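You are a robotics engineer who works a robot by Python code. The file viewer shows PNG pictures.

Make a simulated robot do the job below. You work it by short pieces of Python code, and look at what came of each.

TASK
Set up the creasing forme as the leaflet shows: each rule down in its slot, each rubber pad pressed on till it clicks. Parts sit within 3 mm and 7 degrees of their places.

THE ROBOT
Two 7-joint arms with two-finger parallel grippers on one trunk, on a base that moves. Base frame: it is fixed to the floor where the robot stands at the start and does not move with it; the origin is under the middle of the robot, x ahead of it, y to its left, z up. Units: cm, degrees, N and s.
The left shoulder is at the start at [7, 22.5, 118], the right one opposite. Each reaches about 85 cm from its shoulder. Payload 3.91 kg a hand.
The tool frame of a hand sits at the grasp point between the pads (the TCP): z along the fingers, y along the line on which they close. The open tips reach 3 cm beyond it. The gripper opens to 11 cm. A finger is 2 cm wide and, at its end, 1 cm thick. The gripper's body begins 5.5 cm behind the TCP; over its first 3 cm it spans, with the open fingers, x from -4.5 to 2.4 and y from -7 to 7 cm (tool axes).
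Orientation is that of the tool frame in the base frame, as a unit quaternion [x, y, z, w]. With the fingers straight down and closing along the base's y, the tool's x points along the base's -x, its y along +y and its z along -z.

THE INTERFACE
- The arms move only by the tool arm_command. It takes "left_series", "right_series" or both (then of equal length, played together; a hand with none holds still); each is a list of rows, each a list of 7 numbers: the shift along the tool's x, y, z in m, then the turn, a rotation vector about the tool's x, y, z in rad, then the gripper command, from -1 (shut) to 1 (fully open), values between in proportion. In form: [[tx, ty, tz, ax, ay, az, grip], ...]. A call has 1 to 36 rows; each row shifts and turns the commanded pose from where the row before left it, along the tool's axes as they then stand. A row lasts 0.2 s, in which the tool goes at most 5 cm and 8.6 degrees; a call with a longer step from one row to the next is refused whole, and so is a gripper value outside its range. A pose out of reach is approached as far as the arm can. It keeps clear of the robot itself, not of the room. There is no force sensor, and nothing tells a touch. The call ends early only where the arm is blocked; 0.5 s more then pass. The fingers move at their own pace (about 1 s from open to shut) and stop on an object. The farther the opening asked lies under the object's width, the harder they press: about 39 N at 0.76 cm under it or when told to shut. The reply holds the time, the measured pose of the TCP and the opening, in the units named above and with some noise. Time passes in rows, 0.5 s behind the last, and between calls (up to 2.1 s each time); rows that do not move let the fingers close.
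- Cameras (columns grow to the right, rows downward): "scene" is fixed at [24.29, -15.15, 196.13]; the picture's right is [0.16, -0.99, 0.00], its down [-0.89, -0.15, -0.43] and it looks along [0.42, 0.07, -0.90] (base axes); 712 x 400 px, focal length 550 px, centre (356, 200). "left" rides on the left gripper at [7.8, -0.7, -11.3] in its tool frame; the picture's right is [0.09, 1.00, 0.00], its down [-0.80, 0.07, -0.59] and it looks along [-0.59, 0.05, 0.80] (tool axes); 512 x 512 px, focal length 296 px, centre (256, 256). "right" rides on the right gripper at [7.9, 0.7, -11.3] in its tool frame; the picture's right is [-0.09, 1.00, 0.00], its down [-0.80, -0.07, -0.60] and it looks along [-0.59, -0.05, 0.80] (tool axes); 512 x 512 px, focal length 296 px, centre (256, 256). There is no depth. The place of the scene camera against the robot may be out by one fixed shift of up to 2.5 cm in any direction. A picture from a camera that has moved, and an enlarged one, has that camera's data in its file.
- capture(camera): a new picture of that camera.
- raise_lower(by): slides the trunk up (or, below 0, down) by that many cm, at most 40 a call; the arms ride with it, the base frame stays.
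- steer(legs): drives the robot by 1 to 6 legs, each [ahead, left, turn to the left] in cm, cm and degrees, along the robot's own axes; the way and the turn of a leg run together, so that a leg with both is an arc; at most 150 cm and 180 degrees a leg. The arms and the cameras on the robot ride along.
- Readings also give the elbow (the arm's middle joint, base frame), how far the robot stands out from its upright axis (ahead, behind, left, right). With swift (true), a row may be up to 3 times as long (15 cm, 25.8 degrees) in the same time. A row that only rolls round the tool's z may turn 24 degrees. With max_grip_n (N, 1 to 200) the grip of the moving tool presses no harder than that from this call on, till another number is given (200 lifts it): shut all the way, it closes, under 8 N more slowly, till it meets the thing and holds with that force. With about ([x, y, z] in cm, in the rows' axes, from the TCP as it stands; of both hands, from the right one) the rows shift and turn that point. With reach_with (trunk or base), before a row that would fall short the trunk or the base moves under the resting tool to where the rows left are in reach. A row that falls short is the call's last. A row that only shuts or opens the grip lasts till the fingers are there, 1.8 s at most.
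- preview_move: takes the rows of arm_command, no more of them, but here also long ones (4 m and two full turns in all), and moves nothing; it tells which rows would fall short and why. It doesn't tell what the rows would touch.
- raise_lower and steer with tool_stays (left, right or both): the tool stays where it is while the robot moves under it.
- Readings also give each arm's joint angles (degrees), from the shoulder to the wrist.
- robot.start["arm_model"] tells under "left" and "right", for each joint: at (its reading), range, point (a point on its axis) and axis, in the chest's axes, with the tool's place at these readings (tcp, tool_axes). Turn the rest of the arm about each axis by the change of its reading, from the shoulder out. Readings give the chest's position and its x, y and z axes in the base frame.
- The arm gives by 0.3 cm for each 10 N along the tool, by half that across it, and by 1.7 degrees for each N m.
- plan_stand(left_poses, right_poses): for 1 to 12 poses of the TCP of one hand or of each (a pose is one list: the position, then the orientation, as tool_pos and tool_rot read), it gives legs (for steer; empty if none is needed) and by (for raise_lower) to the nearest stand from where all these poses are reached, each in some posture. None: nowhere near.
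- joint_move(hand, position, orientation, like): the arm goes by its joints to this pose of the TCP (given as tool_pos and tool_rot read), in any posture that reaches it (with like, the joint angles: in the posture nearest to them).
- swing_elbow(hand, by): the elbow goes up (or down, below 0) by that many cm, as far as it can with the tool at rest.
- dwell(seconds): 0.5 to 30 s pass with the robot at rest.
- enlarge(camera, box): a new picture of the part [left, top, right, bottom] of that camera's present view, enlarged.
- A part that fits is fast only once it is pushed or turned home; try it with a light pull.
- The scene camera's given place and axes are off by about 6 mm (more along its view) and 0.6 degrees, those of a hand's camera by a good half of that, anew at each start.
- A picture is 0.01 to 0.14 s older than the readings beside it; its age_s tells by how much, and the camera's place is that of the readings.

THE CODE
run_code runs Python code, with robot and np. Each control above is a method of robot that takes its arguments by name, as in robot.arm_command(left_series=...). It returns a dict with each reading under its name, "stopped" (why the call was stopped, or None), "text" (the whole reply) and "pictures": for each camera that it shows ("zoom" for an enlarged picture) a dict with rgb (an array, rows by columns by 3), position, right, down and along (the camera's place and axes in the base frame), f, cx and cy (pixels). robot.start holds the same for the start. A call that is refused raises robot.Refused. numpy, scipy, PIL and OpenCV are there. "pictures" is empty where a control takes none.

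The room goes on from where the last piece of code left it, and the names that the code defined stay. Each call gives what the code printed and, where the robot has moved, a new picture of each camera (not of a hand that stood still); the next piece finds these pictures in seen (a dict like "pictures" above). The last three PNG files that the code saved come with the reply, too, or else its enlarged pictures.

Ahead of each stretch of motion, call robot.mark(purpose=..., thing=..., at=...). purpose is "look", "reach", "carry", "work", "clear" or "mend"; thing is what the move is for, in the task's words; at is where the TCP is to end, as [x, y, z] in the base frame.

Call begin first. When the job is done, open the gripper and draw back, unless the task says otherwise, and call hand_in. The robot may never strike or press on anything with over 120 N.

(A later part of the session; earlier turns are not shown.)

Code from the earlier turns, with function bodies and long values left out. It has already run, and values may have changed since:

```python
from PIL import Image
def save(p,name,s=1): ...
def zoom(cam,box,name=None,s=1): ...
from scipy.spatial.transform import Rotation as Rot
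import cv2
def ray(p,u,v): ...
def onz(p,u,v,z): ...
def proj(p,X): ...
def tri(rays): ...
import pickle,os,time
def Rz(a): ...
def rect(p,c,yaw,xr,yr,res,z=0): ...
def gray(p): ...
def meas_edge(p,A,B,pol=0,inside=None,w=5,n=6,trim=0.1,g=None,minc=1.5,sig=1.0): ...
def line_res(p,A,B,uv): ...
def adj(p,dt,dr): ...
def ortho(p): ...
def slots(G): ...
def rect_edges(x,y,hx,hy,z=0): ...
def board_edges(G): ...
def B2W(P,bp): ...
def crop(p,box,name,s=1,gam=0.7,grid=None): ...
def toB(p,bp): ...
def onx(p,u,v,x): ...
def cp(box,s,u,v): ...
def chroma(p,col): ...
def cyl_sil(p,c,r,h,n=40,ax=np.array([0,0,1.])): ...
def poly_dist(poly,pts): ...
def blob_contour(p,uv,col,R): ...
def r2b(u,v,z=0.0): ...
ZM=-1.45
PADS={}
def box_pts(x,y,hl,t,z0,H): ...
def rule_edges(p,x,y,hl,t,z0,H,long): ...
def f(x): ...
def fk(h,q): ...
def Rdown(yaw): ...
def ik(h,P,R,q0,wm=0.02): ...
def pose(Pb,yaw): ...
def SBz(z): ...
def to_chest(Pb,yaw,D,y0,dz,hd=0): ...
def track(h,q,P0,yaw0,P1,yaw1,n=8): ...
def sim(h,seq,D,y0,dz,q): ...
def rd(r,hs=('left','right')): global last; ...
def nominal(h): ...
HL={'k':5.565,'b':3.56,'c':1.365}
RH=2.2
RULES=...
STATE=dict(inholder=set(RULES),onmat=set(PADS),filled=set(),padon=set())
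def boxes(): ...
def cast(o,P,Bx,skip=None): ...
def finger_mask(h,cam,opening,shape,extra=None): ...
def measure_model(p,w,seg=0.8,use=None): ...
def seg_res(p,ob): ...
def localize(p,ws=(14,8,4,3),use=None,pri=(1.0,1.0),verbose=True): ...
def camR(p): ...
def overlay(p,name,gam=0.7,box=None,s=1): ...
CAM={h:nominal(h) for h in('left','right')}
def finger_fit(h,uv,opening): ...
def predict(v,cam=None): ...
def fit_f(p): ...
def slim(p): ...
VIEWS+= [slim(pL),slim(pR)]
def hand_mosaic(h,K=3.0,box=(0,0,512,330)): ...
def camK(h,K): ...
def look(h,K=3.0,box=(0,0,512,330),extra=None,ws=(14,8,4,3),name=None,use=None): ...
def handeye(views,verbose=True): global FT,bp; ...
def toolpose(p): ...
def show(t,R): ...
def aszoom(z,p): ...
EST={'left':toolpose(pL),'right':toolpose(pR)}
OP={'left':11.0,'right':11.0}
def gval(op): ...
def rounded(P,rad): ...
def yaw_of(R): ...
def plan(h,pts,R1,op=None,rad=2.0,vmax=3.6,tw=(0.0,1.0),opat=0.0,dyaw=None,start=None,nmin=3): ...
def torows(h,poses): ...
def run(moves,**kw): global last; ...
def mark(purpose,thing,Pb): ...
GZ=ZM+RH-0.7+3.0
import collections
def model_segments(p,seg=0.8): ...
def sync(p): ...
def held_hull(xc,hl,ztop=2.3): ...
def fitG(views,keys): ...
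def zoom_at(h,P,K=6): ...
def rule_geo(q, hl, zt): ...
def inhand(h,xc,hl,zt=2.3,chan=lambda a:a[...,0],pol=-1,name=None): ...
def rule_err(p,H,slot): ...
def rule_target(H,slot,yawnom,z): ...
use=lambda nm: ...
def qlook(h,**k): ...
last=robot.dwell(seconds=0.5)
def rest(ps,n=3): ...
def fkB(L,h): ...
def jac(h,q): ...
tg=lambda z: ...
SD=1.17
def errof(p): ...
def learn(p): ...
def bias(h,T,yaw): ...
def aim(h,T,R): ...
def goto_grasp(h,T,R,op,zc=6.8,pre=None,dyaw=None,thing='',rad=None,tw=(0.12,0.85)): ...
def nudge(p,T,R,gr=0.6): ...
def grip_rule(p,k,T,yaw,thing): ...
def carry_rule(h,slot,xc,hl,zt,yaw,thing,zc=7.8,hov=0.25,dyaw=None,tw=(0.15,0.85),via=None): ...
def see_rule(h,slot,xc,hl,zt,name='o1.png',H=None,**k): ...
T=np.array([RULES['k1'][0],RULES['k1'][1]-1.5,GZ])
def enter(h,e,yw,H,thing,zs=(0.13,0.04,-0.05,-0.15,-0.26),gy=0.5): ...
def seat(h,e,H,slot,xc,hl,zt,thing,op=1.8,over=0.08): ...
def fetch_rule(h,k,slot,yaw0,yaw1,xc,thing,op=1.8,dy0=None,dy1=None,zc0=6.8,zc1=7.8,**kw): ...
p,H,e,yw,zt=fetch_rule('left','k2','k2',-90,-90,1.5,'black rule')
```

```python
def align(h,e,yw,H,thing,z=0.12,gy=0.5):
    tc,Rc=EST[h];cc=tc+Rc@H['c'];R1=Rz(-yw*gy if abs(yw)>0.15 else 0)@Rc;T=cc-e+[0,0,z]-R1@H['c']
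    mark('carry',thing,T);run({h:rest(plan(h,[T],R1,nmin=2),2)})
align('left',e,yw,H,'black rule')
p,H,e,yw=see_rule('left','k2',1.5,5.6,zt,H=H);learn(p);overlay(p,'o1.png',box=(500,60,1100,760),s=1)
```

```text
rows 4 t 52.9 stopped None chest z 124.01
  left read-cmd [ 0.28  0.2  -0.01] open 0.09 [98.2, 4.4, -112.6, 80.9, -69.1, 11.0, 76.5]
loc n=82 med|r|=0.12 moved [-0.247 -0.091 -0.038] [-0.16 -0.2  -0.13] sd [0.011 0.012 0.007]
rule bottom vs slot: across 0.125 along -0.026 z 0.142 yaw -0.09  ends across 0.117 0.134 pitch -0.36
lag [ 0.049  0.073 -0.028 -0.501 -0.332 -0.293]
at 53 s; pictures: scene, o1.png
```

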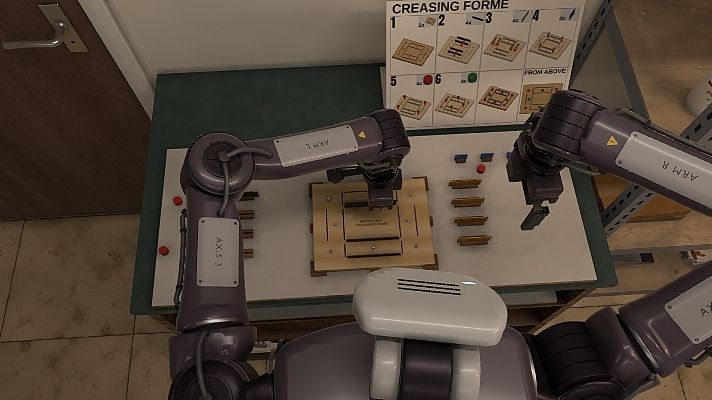

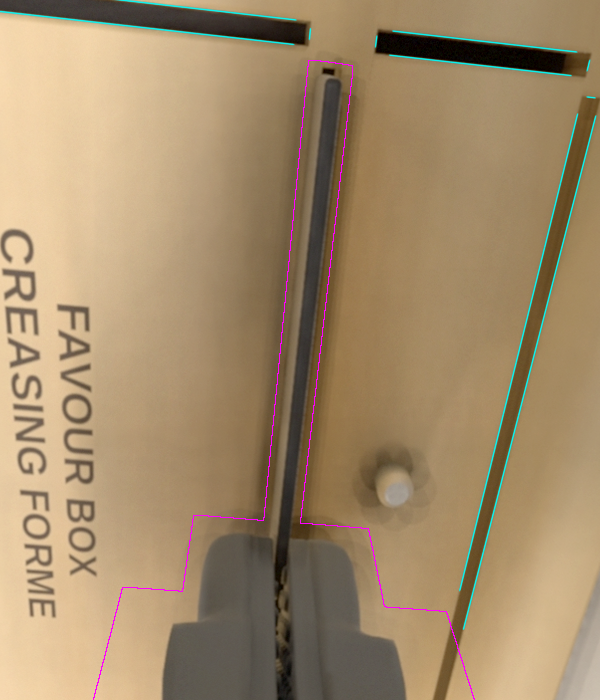

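```python
def slide_in(h,e,yw,H,thing,ax,gy=0.5,over=0.035,zend=-0.26):
    tc,Rc=EST[h];cc=tc+Rc@H['c'];R1=Rz(-yw*gy if abs(yw)>0.15 else 0)@Rc
    al=ax*(e@ax);ac=np.r_[e[:2],0]-al;n=np.linalg.norm(ac);u=-ac/max(n,1e-6)
    zs=[(e[2]+0.0)/2,-0.02,-0.08,-0.12,-0.16,-0.2,zend];ss=np.r_[0.02,np.linspace(max(0.03,n-0.1) if n>0.04 else 0.5*n,n+over,6)]
    ps=[(np.r_[cc[:2],cc[2]-e[2]+z]-al+u*s-R1@H['c'],R1,0.) for z,s in zip(zs,ss)]
    mark('work',thing,ps[-1][0]);run({h:rest(ps,1)})
slide_in('left',e,yw,H,'black rule',np.array([0,1.,0]))
p,H,e,yw=see_rule('left','k2',1.5,5.6,zt);print(errof(p).round(3));overlay(p,'o1.png',box=(500,60,1100,760),s=1)
```

```text
rows 8 t 54.6 stopped None chest z 124.01
  left read-cmd [ 0.23  0.04 -0.09] open 0.09 [97.7, 4.1, -112.8, 80.2, -68.8, 10.9, 76.2]
loc n=77 med|r|=0.14 moved [-0.232 -0.008  0.027] [-0.15 -0.2  -0.11] sd [0.012 0.011 0.007]
in hand: y -0.001 yaw 0.06 end 7.101 half-thick 0.095 n=38 med 0.11
rule bottom vs slot: across -0.005 along -0.068 z -0.274 yaw -0.08  ends across -0.012 0.002 pitch -0.35
[ 0.02   0.003 -0.043 -0.492 -0.332 -0.279]
at 55 s; pictures: scene, left, o1.png
```

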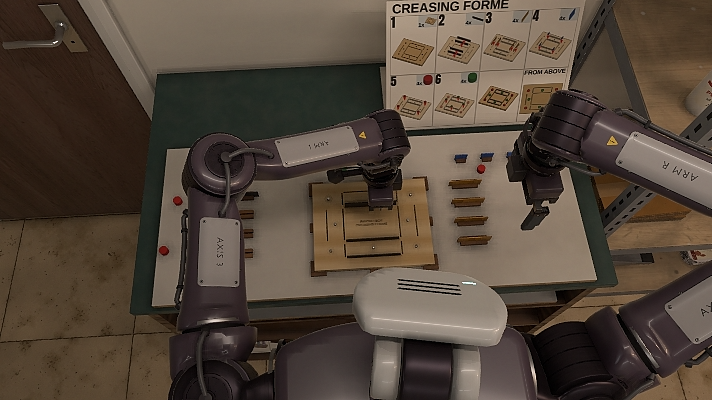

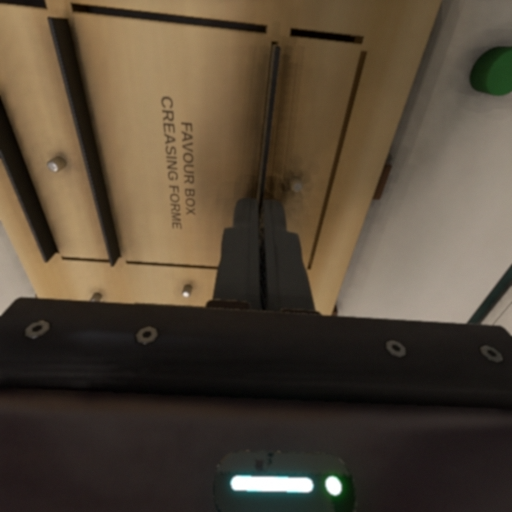

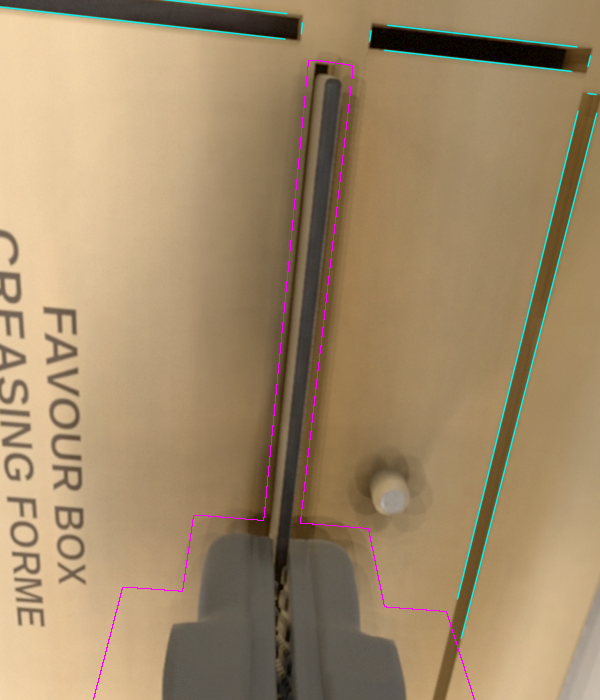

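```python
def seat(h,e,H,slot,xc,hl,zt,thing,op=1.8,over=0.08):
    assert e[2]<-0.14
    tc,Rc=EST[h];T=tc+[-0.5*e[0],-0.5*e[1],-SD-over-e[2]]
    mark('work',thing,T);run({h:plan(h,[T],Rc,nmin=4)})
    p,_,e,yw=see_rule(h,slot,xc,hl,zt,H=H,name='seat.png');os.remove('seat.png')
    assert e[2]<-SD+0.08,'not down'
    STATE['filled'].add(slot);mark('clear',thing,T);run({h:[(T,Rc,op)]})
seat('left',e,H,'k2',1.5,5.6,zt,'black rule')
p,H,e,yw,zt=fetch_rule('left','k3','k3',-90,-90,1.5,'black rule');os.remove('grasp.png');overlay(p,'o1.png',s=0.7)
```

```text
rows 4 t 55.7 stopped None chest z 123.82
  left read-cmd [ 0.14 -0.05 -0.02] open 0.09 [98.1, 3.1, -115.0, 79.6, -67.0, 11.9, 76.7]
loc n=69 med|r|=0.09 moved [-0.129  0.042  0.035] [-0.13 -0.21  0.07] sd [0.013 0.012 0.007]
rule bottom vs slot: across -0.034 along -0.052 z -1.162 yaw -0.05  ends across -0.039 -0.029 pitch -0.08
rows 1 t 56.6 stopped None chest z 123.82
  left read-cmd [ 0.18  0.12 -0.22] open 1.77 [97.9, 3.0, -115.0, 79.5, -67.0, 11.8, 76.6]
rows 17 t 60.7 stopped None chest z 124.11
  left read-cmd [ 0.26  0.08 -0.13] open 1.77 [102.1, 41.6, -123.8, 84.7, -64.9, 11.1, 42.3]
loc n=67 med|r|=0.24 moved [-0.103 -0.045  0.021] [-0.06 -0.12  0.03] sd [0.014 0.032 0.014]
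[ 8.515 28.457  3.099] yaw -90.03 tilt(z-axis xy) [ 0.28 -0.08] want [ 8.505 28.512  3.05 ]
lag [ 0.182  0.027 -0.096 -0.277 -0.2   -0.348]
rows 2 t 61.6 stopped None chest z 124.11
  left read-cmd [ 0.26 -0.04 -0.15] open 0.12 [102.0, 41.5, -123.8, 84.5, -64.9, 11.1, 42.3]
loc n=65 med|r|=0.24 moved [-0.079  0.002  0.014] [-0.05 -0.04  0.02] sd [0.014 0.031 0.014]
gripped at [ 8.519 28.436  3.018] yaw -90.04 tilt(z-axis xy) [ 0.21 -0.07]
rows 19 t 66.1 stopped None chest z 123.82
  left read-cmd [ 0.09  0.04 -0.12] open 0.12 [98.4, 0.2, -115.3, 70.2, -68.8, 16.1, 70.6]
loc n=71 med|r|=0.20 moved [-0.128 -0.084  0.086] [ 0.17 -0.12 -0.06] sd [0.012 0.021 0.013]
in hand: y -0.001 yaw 0.07 end 7.162 half-thick 0.095 n=40 med 0.13
rule bottom vs slot: across 0.107 along -0.004 z 0.231 yaw -0.03  ends across 0.104 0.110 pitch 0.17
lag [-0.02  -0.018 -0.058 -0.22  -0.333 -0.25 ]
at 66 s; pictures: scene, left, o1.png
```

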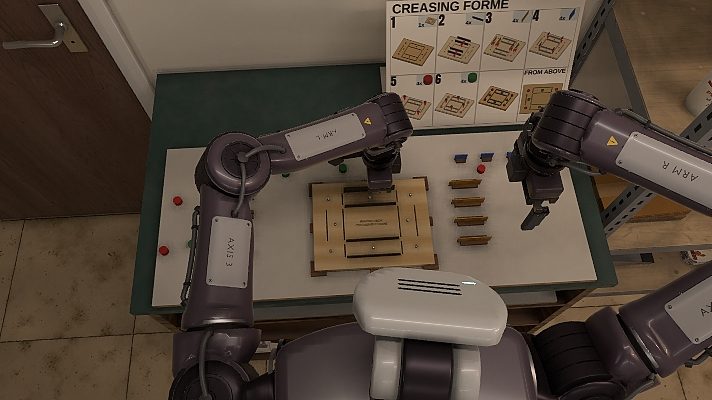

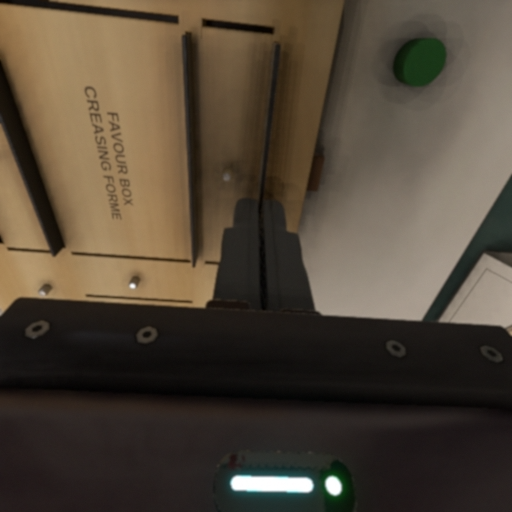

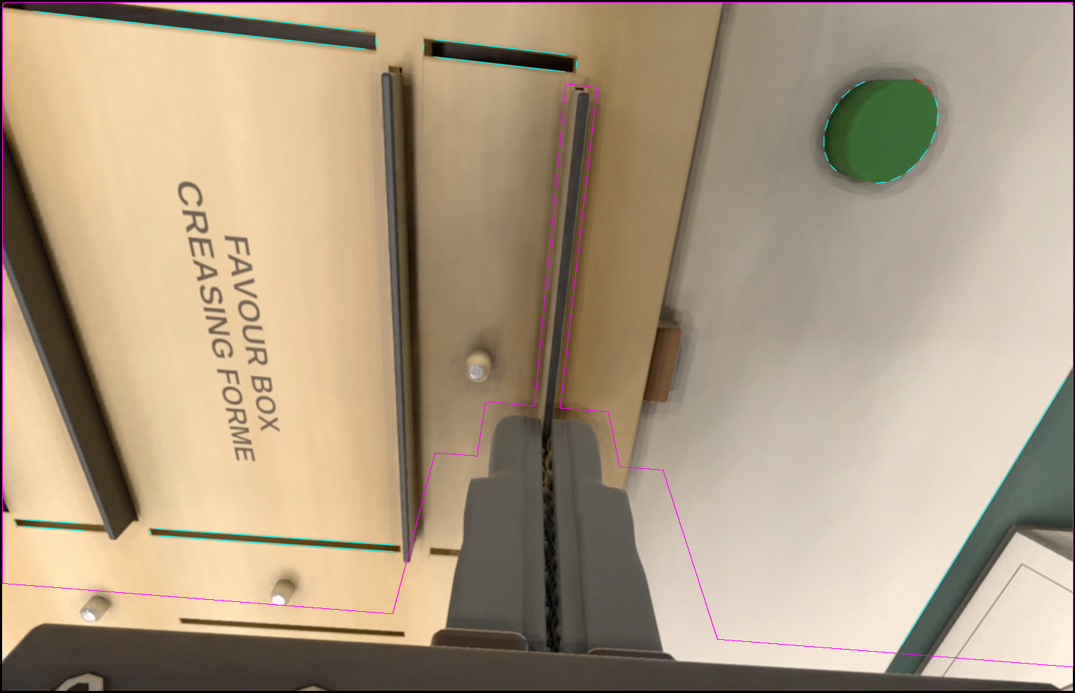

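```python
slide_in('left',e,yw,H,'black rule',np.array([0,1.,0]))
p,H,e,yw=see_rule('left','k3',1.5,5.6,zt);print(errof(p).round(3));overlay(p,'o1.png',box=(500,60,1100,760),s=1)
```

```text
rows 8 t 67.8 stopped None chest z 123.82
  left read-cmd [ 0.1  -0.04 -0.11] open 0.12 [97.7, -0.4, -115.7, 68.9, -68.5, 16.2, 70.1]
loc n=67 med|r|=0.20 moved [-0.122  0.022  0.035] [-0.05 -0.16 -0.05] sd [0.012 0.019 0.011]
in hand: y -0.001 yaw 0.05 end 7.161 half-thick 0.095 n=40 med 0.14
rule bottom vs slot: across -0.038 along -0.007 z -0.271 yaw 0.00  ends across -0.038 -0.039 pitch 0.22
[-0.001 -0.028 -0.07  -0.169 -0.155 -0.241]
at 68 s; pictures: scene, left, o1.png
```

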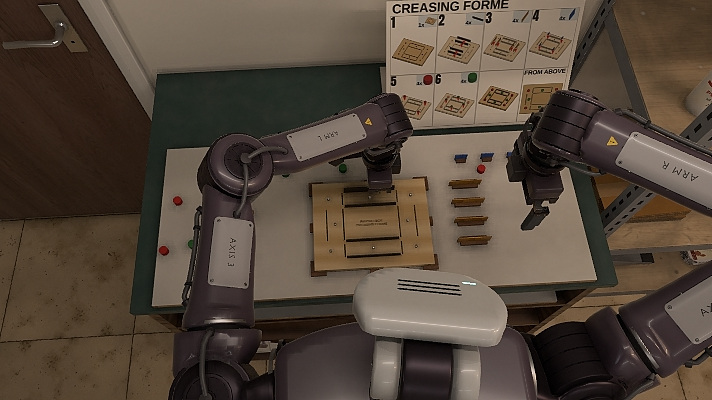

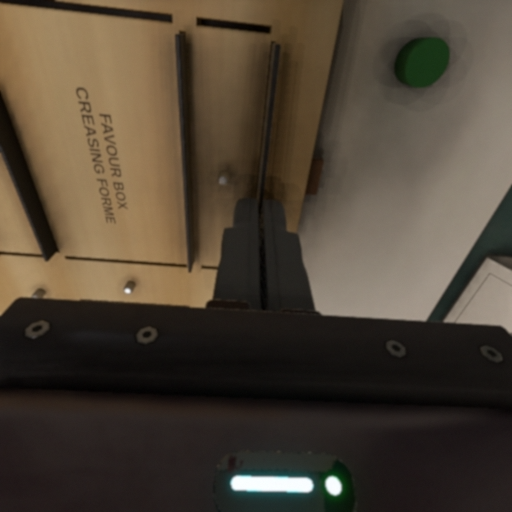

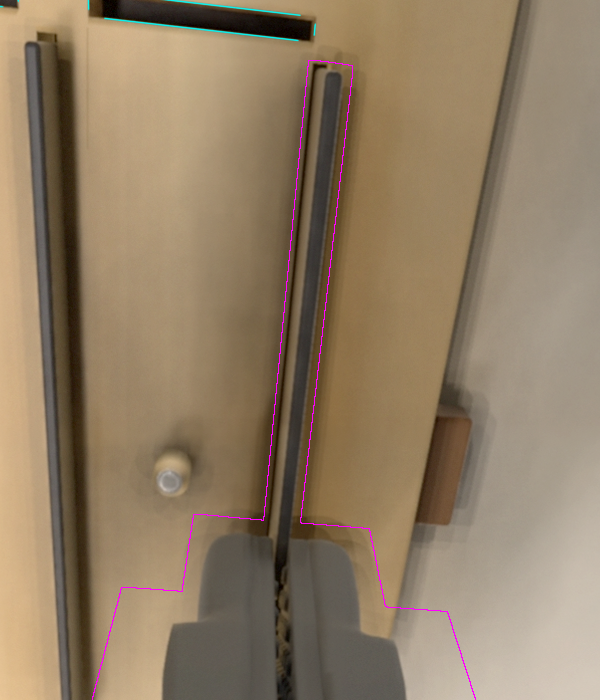

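```python
seat('left',e,H,'k3',1.5,5.6,zt,'black rule')
handeye([v for v in VIEWS if 'cov' in v and v['t'] not in (26.0,26.9,21.5,22.0)])
pR=look('right',name='o1.png');print(show(*toolpose(pR)),'| old',show(*EST['right']))
pl=look('left',name='o2.png',use=lambda nm:True)
r=seg_res(pl,pl['ob']);d=collections.defaultdict(list)
for x_,rr in zip(pl['ob'],r): d[x_[0]].append(round(float(rr),1))
print(dict(d))
```

```text
rows 4 t 68.9 stopped None chest z 123.9
  left read-cmd [ 0.13  0.01 -0.01] open 0.12 [96.7, -0.6, -116.1, 68.4, -67.8, 15.6, 69.9]
loc n=63 med|r|=0.24 moved [-0.138 -0.036  0.061] [ 0.04 -0.07  0.04] sd [0.012 0.017 0.01 ]
rule bottom vs slot: across -0.036 along 0.002 z -1.140 yaw 0.01  ends across -0.035 -0.037 pitch 0.13
rows 1 t 69.7 stopped None chest z 123.87
  left read-cmd [ 0.14 -0.01 -0.21] open 1.81 [96.6, -0.6, -116.2, 68.2, -67.8, 15.7, 69.8]
left [  7.197  -0.826 -10.235] [-0.22  0.24 -0.16]
right [  7.416   0.627 -10.987] [-0.09 -0.02 -0.09]
bp [71.694 -9.273 87.011 12.892] ft [0.972 2.988 0.099] rms 0.58
loc n=275 med|r|=0.24 moved [0.068 0.126 0.092] [0.   0.02 0.04] sd [0.045 0.042 0.028]
[ -5.209 -25.428  24.072] yaw 90.38 tilt(z-axis xy) [-0.18  0.02] | old [ -5.172 -25.424  24.16 ] yaw 90.41 tilt(z-axis xy) [-0.26 -0.04]
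loc n=65 med|r|=0.17 moved [-0.016  0.054  0.106] [-0.09 -0.18  0.02] sd [0.011 0.018 0.012]
{'b1.1': [-0.4], 'b1.2': [0.0, 0.1, 0.1, 0.1, 0.1, 0.1], 'b1.3': [-0.1, -0.2], 'b2.0': [0.3], 'b2.2': [-0.3, -0.2, -0.1, -0.1, -0.0, -0.0], 'b2.3': [0.2, 0.2, 0.2, 0.3, 0.3, 0.4], 'c0.0': [-0.4], 'c0.1': [0.1], 'c0.2': [-0.1, -0.2, -0.2], 'c0.3': [-0.1, -0.1, -0.2], 'c3.2': [-0.4], 'c3.3': [-0.1], 'B.1': [0.7, 0.7, 0.6, 0.5, 0.5, 0.6, 0.6, 0.6], 'mat1': [-0.2, -0.1, -0.1, -0.1, -0.1, -0.0, -0.0, -0.1, -0.0], 'pg2': [-0.3, -0.6, -0.9, -1.6, -1.8, -0.9, -0.8, -0.5, -0.2, -0.2, -0.1, -0.1, -0.4, -0.4, -0.2, -0.1]}
at 70 s; pictures: scene, left, o1.png, o2.png
```

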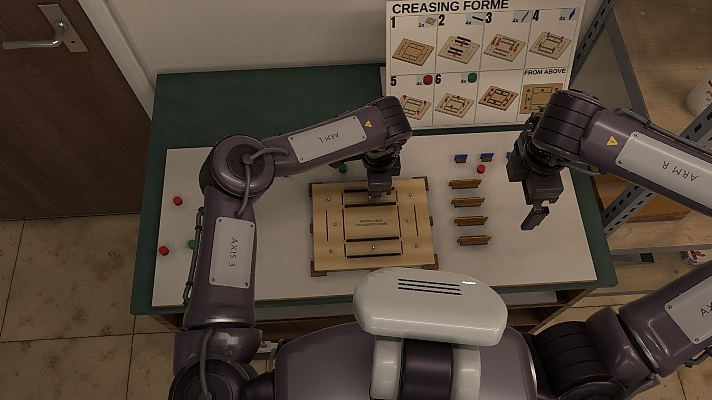

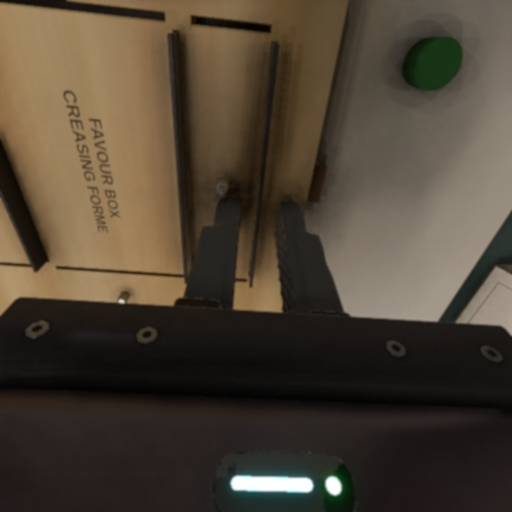

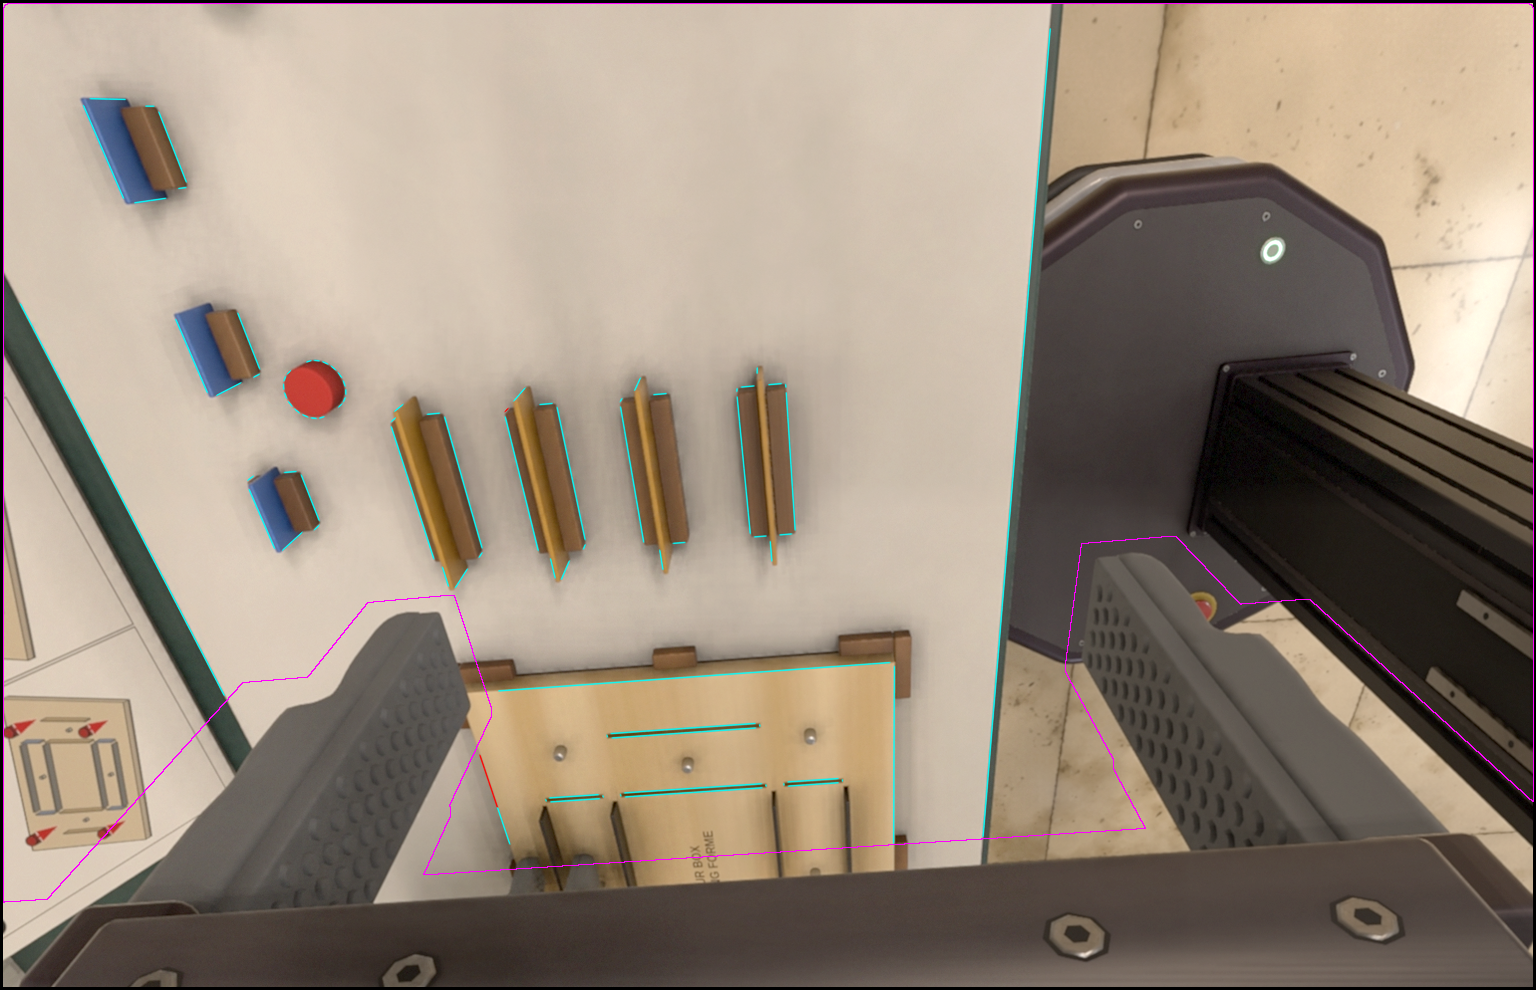

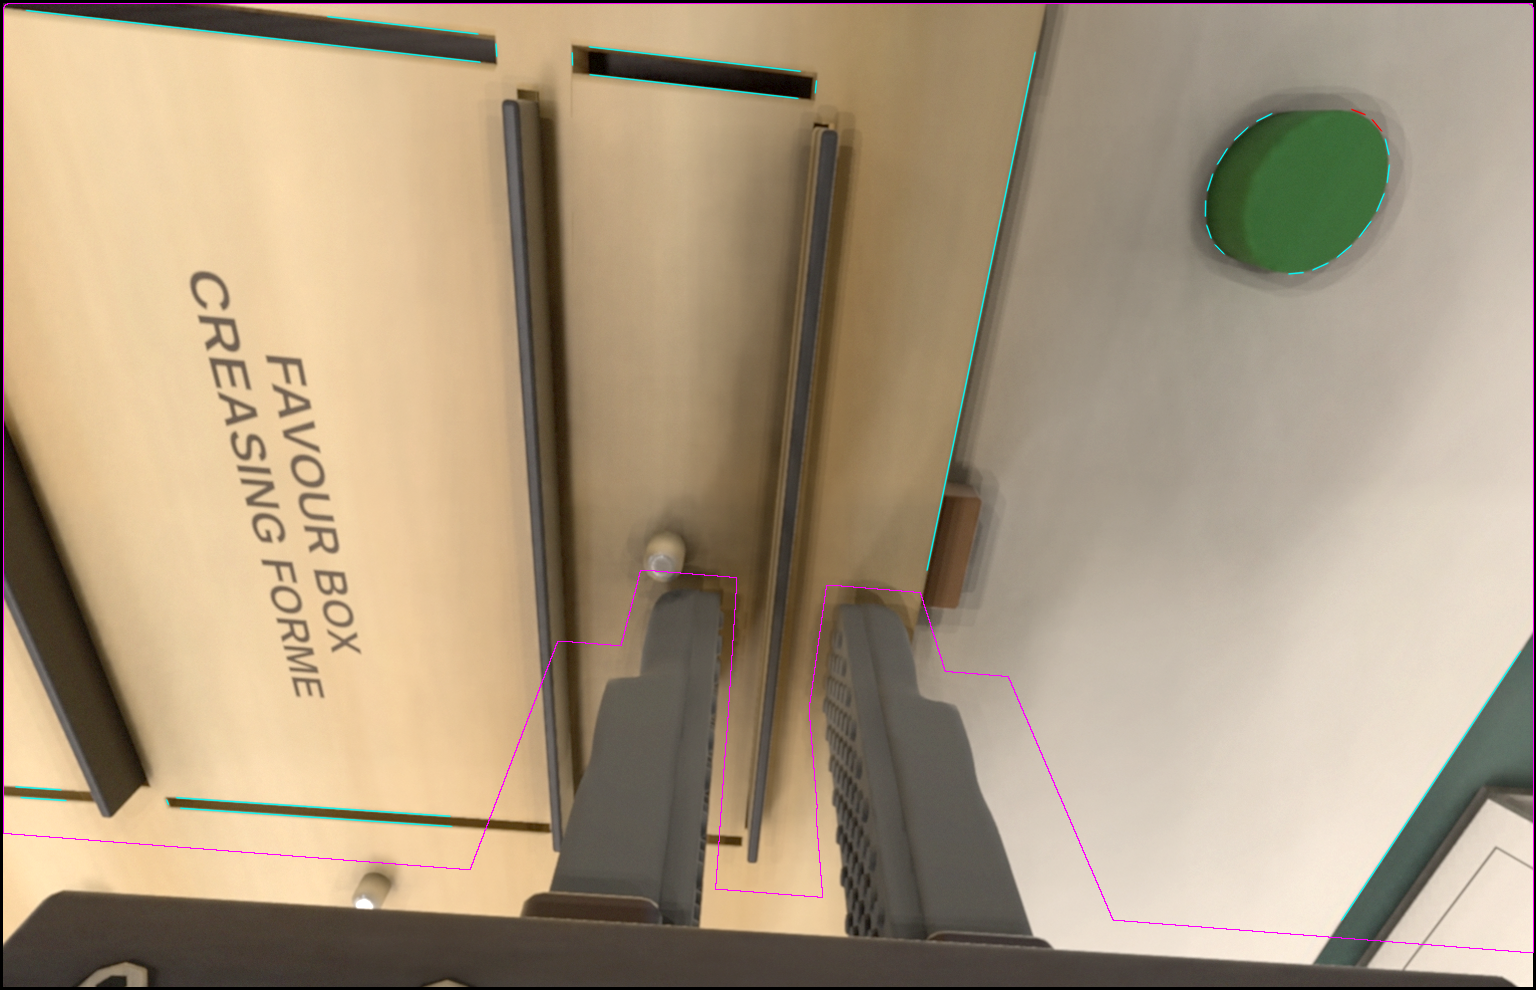

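```python
use=None
EST['right']=toolpose(pR)
TL=np.r_[PADS['r2'],8.0];t0=EST['left'][0]
psL=plan('left',[[t0[0],t0[1],8.0],TL],Rdown(-90),op=3.2,rad=[(3,5)],opat=0.15)
R=Rdown(90);T=np.array([RULES['b0'][0],RULES['b0'][1],GZ])-R[:,0]*1.5
psR=plan('right',[T+[0,0,7],T],R,op=1.8,rad=[(10,5)],nmin=len(psL)-1,vmax=3.0)
print(len(psL),len(psR))
mark('reach','brass rule',T);run({'left':psL,'right':rest(psR,2)})
p=look('right',name='o1.png');print(show(*toolpose(p)),'want',T);learn(p);
```

```text
16 15
rows 17 t 74.0 stopped None chest z 123.89
  left read-cmd [ 0.29 -0.04 -0.37] open 3.17 [102.1, 22.5, -128.9, 51.9, -68.7, 29.5, 30.3]
  right read-cmd [ 0.01 -0.11 -0.08] open 1.75 [104.9, 48.9, -123.2, 118.9, -66.2, -1.9, 67.3]
loc n=58 med|r|=0.35 moved [0.066 0.12  0.089] [0.09 0.36 0.07] sd [0.024 0.055 0.022]
[ -4.993 -19.985   3.065] yaw 90.00 tilt(z-axis xy) [-0.28  0.16] want [ -4.985 -20.012   3.05 ]
lag [-0.008  0.027  0.015  0.159  0.275  0.004]
at 74 s; pictures: scene, right, left, o1.png
```

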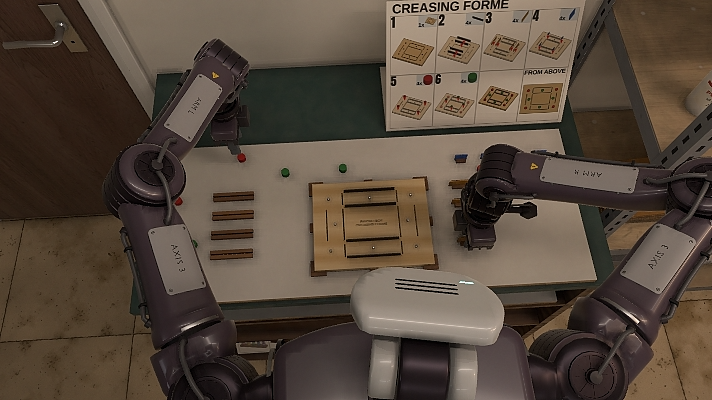

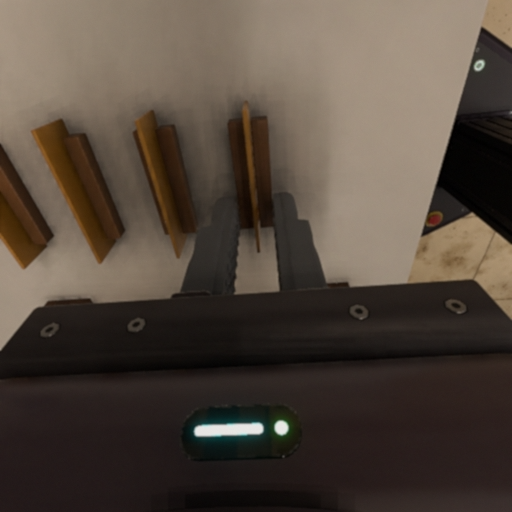

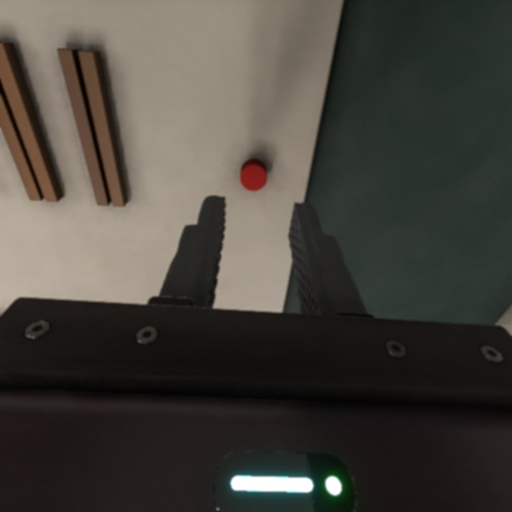

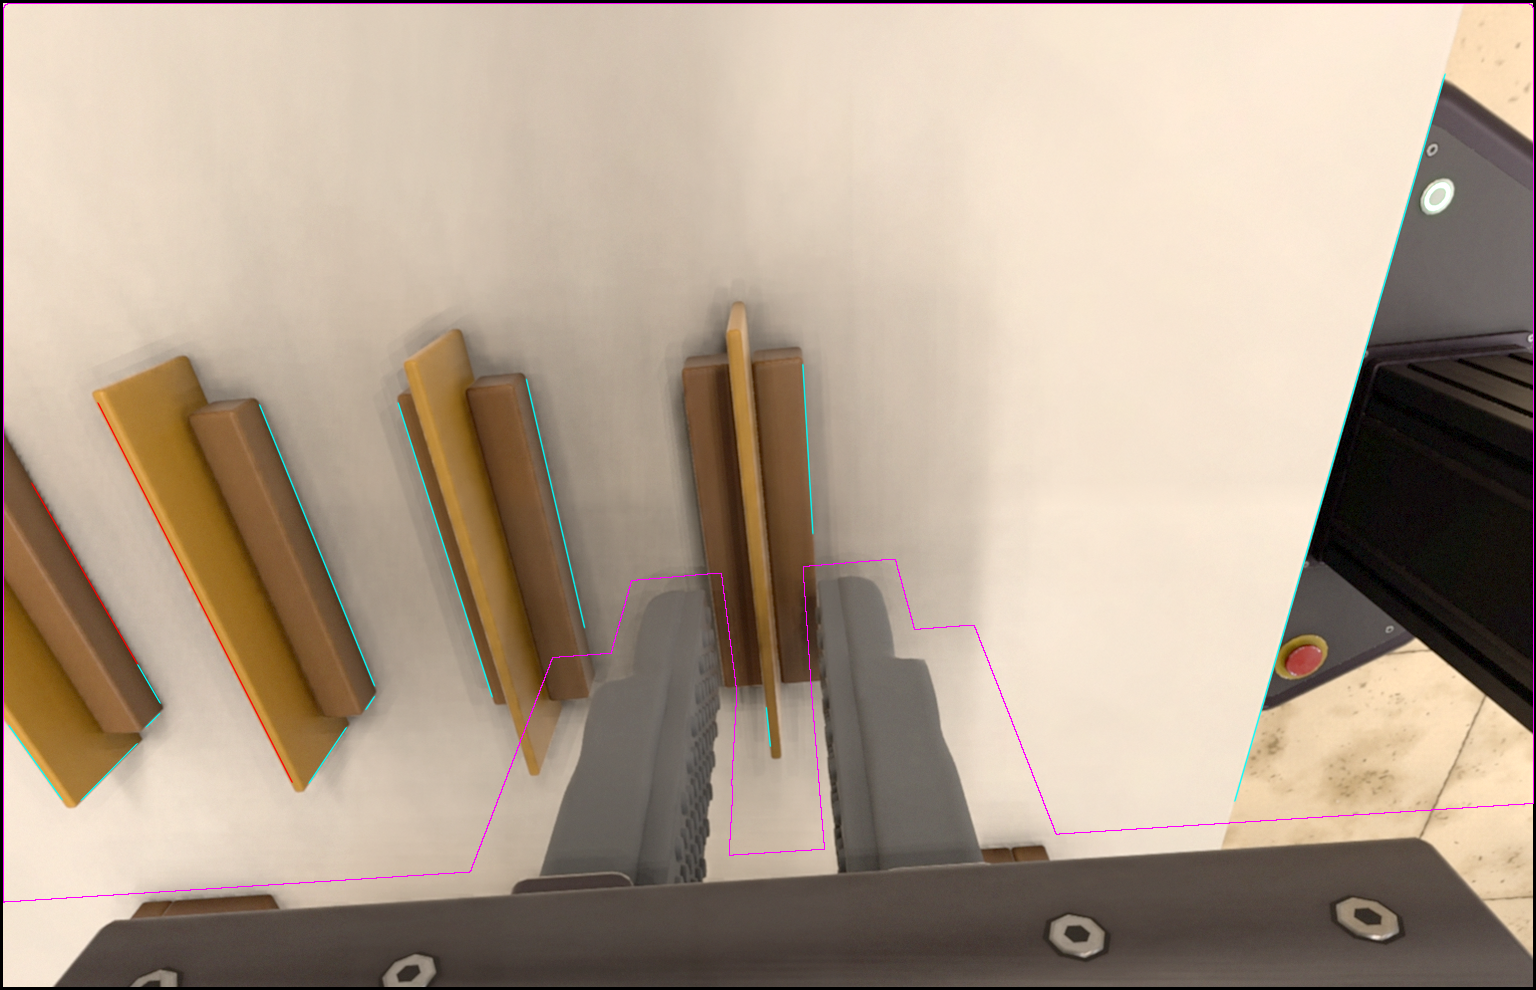

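```python
def grip_rule(p,k,T,yaw,thing):
    h=p['h'];Tc,Rc=nudge(p,T,Rdown(yaw),0.5);d=toolpose(p)[0]-T
    mark('reach',thing,T)
    run({h:[(Tc,Rc,OP[h]),(Tc,Rc,0.0)]} if np.abs(d).max()>0.08 else {h:[EST[h]+(0.0,)]})
    q=look(h);t,R=toolpose(q);print('gripped at',show(t,R));assert 0.03<last[h+'_opening']<0.25
    STATE['inholder'].discard(k);return t[2]-(ZM+RH),q
crop(p,(660,550,880,620),'c0.png',6,0.6)
zt,q=grip_rule(p,'b0',T,90,'brass rule');print(zt)
carry_rule('right','b0',1.5,3.6,zt,180,'brass rule',hov=0.45)
p=look('right',extra=held_hull(1.5,3.6,zt),name='o1.png');print(show(*toolpose(p)));learn(p)
z=zoom_at('right',[4.0,0,zt]);a=z['rgb'].astype(float)
def nrm(x): return (255*(x-x.min())/(x.max()-x.min())).astype(np.uint8)
sat=a[...,0]/(a[...,2]+8)
Image.fromarray(np.hstack([nrm(a),np.dstack([nrm(a[...,2])]*3),np.dstack([nrm(sat)]*3)])).save('c1.png')
o=1.75/2+FT[2];print(proj(CAM['right'],[[FT[0],-o,FT[1]],[FT[0],o,FT[1]]]))
print(proj(z,[[5.1,-.1,zt],[5.1,.1,zt],[5.1,-.1,zt+2.2],[5.1,.1,zt+2.2]]).round(1))
```

```text
rows 1 t 74.8 stopped None chest z 123.89
  right read-cmd [ 0.01 -0.11 -0.04] open 0.07 [105.0, 48.9, -123.1, 118.9, -66.2, -1.8, 67.2]
loc n=62 med|r|=0.41 moved [0.051 0.126 0.089] [0.05 0.25 0.09] sd [0.024 0.054 0.022]
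gripped at [ -4.987 -19.987   3.102] yaw 90.02 tilt(z-axis xy) [-0.32  0.14]
2.3515814404620325
rows 30 t 81.7 stopped None chest z 124.09
  right read-cmd [-0.06 -0.12 -0.1 ] open 0.07 [104.5, -7.8, -117.9, 84.0, -61.6, 16.7, 3.0]
loc n=45 med|r|=0.15 moved [-0.013  0.036 -0.082] [ 0.21  0.01 -0.01] sd [0.028 0.01  0.019]
[-1.57   9.526  4.809] yaw -179.93 tilt(z-axis xy) [0.21 0.07]
lag [-0.078 -0.047 -0.177  0.226  0.067  0.075]
[[706.02131172 591.25683563]
 [820.24051949 581.94028851]]
[[227.3  87.4]
 [256.6  84.6]
 [237.1  32.4]
 [262.6  29.9]]
at 82 s; pictures: scene, right, c0.png, o1.png, c1.png
```

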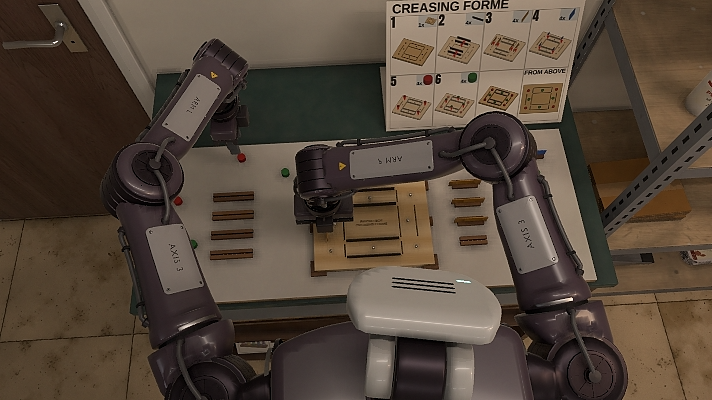

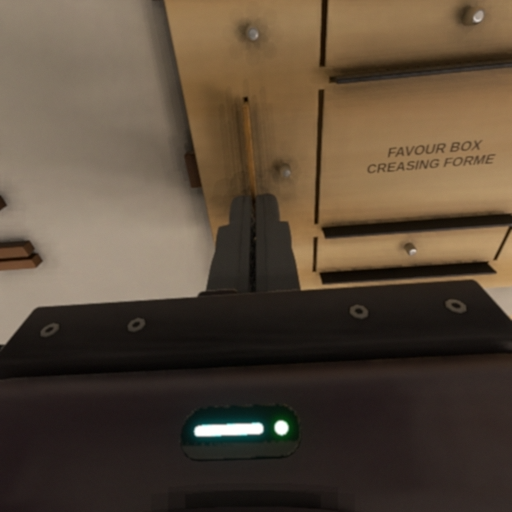

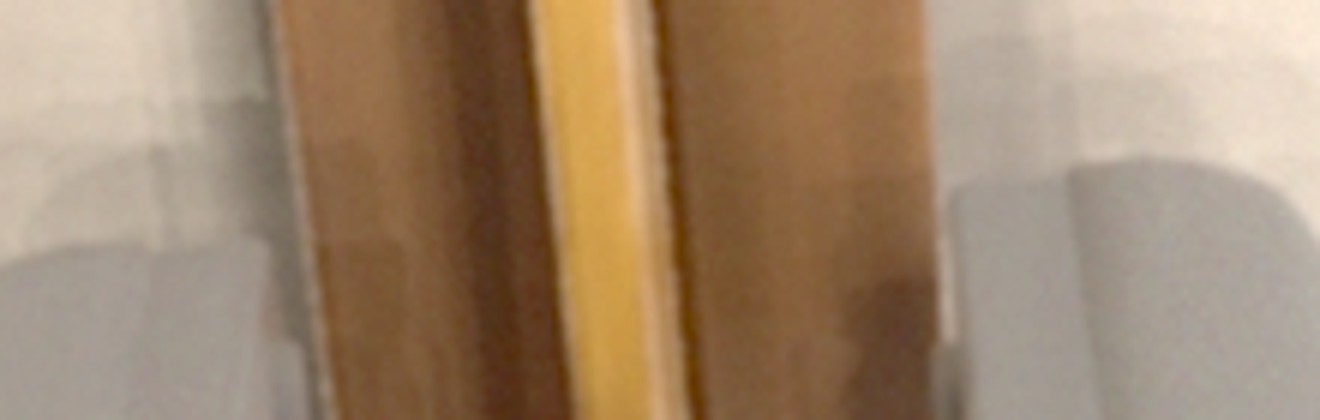

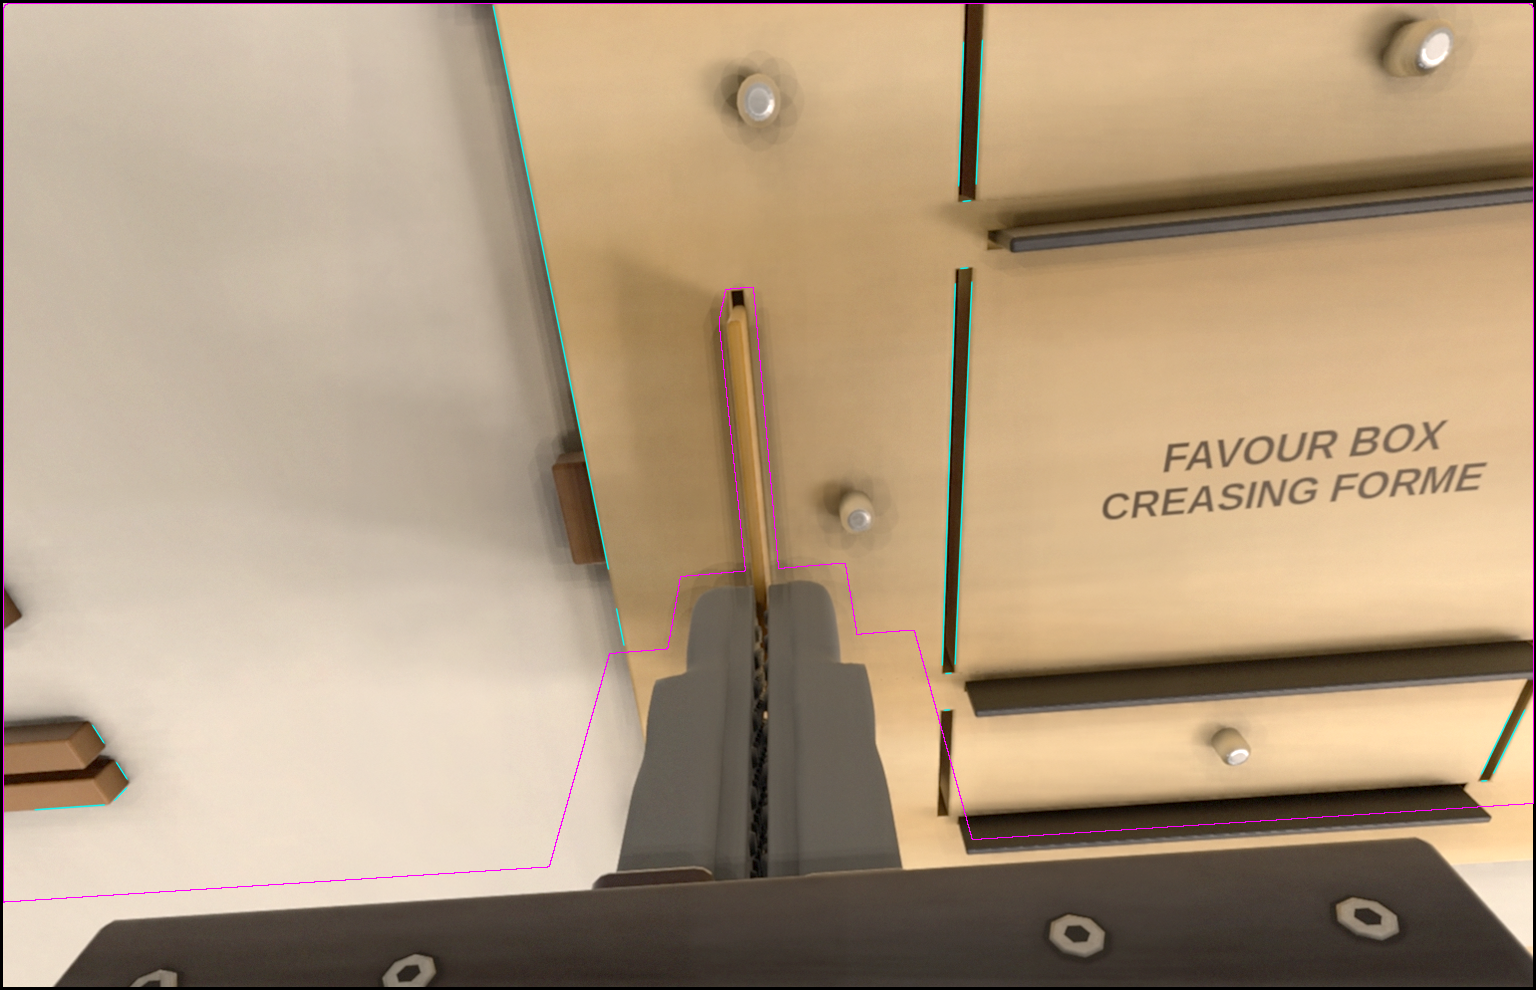

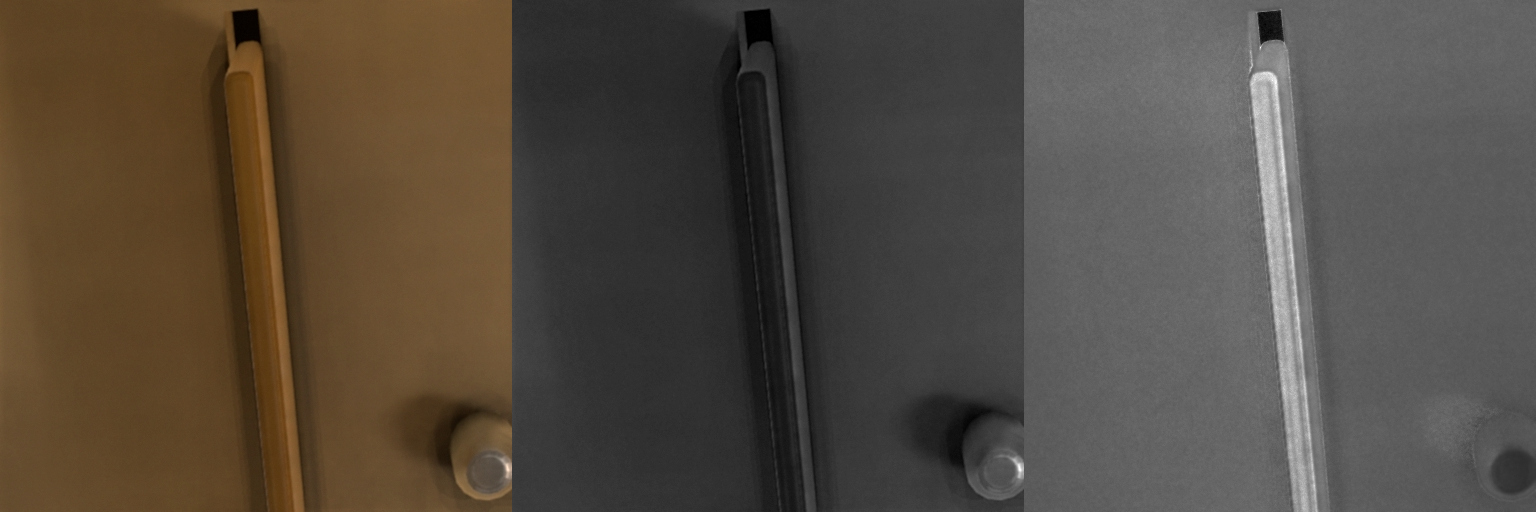

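```python
def cr(p,box,s,gam=0.7):
    a=np.asarray(p['rgb'])[box[1]:box[3],box[0]:box[2]].astype(float);a=(255*(a/a.max())**gam).astype(np.uint8)
    return cv2.resize(a,None,fx=s,fy=s,interpolation=cv2.INTER_CUBIC)
Image.fromarray(np.hstack([cr(v,(700,270,810,420),5) for v in (VIEWS[-3],q,p)])).save('c1.png')
Image.fromarray(np.hstack([cr(v,(700,540,830,760),4) for v in (q,p)])).save('c2.png')
zs=zoom('scene',[290,190,370,250]);crop(zs,(0,0,712,400),'c3.png',1.6,0.6)
print(proj(CAM['right'],[[5.1,0,zt],[5.1,0,zt+2.2]]))
```

```text
[[735.50521852 327.90383556]
 [739.42407891 300.5666768 ]]
at 82 s; pictures: c1.png, c2.png, c3.png
```

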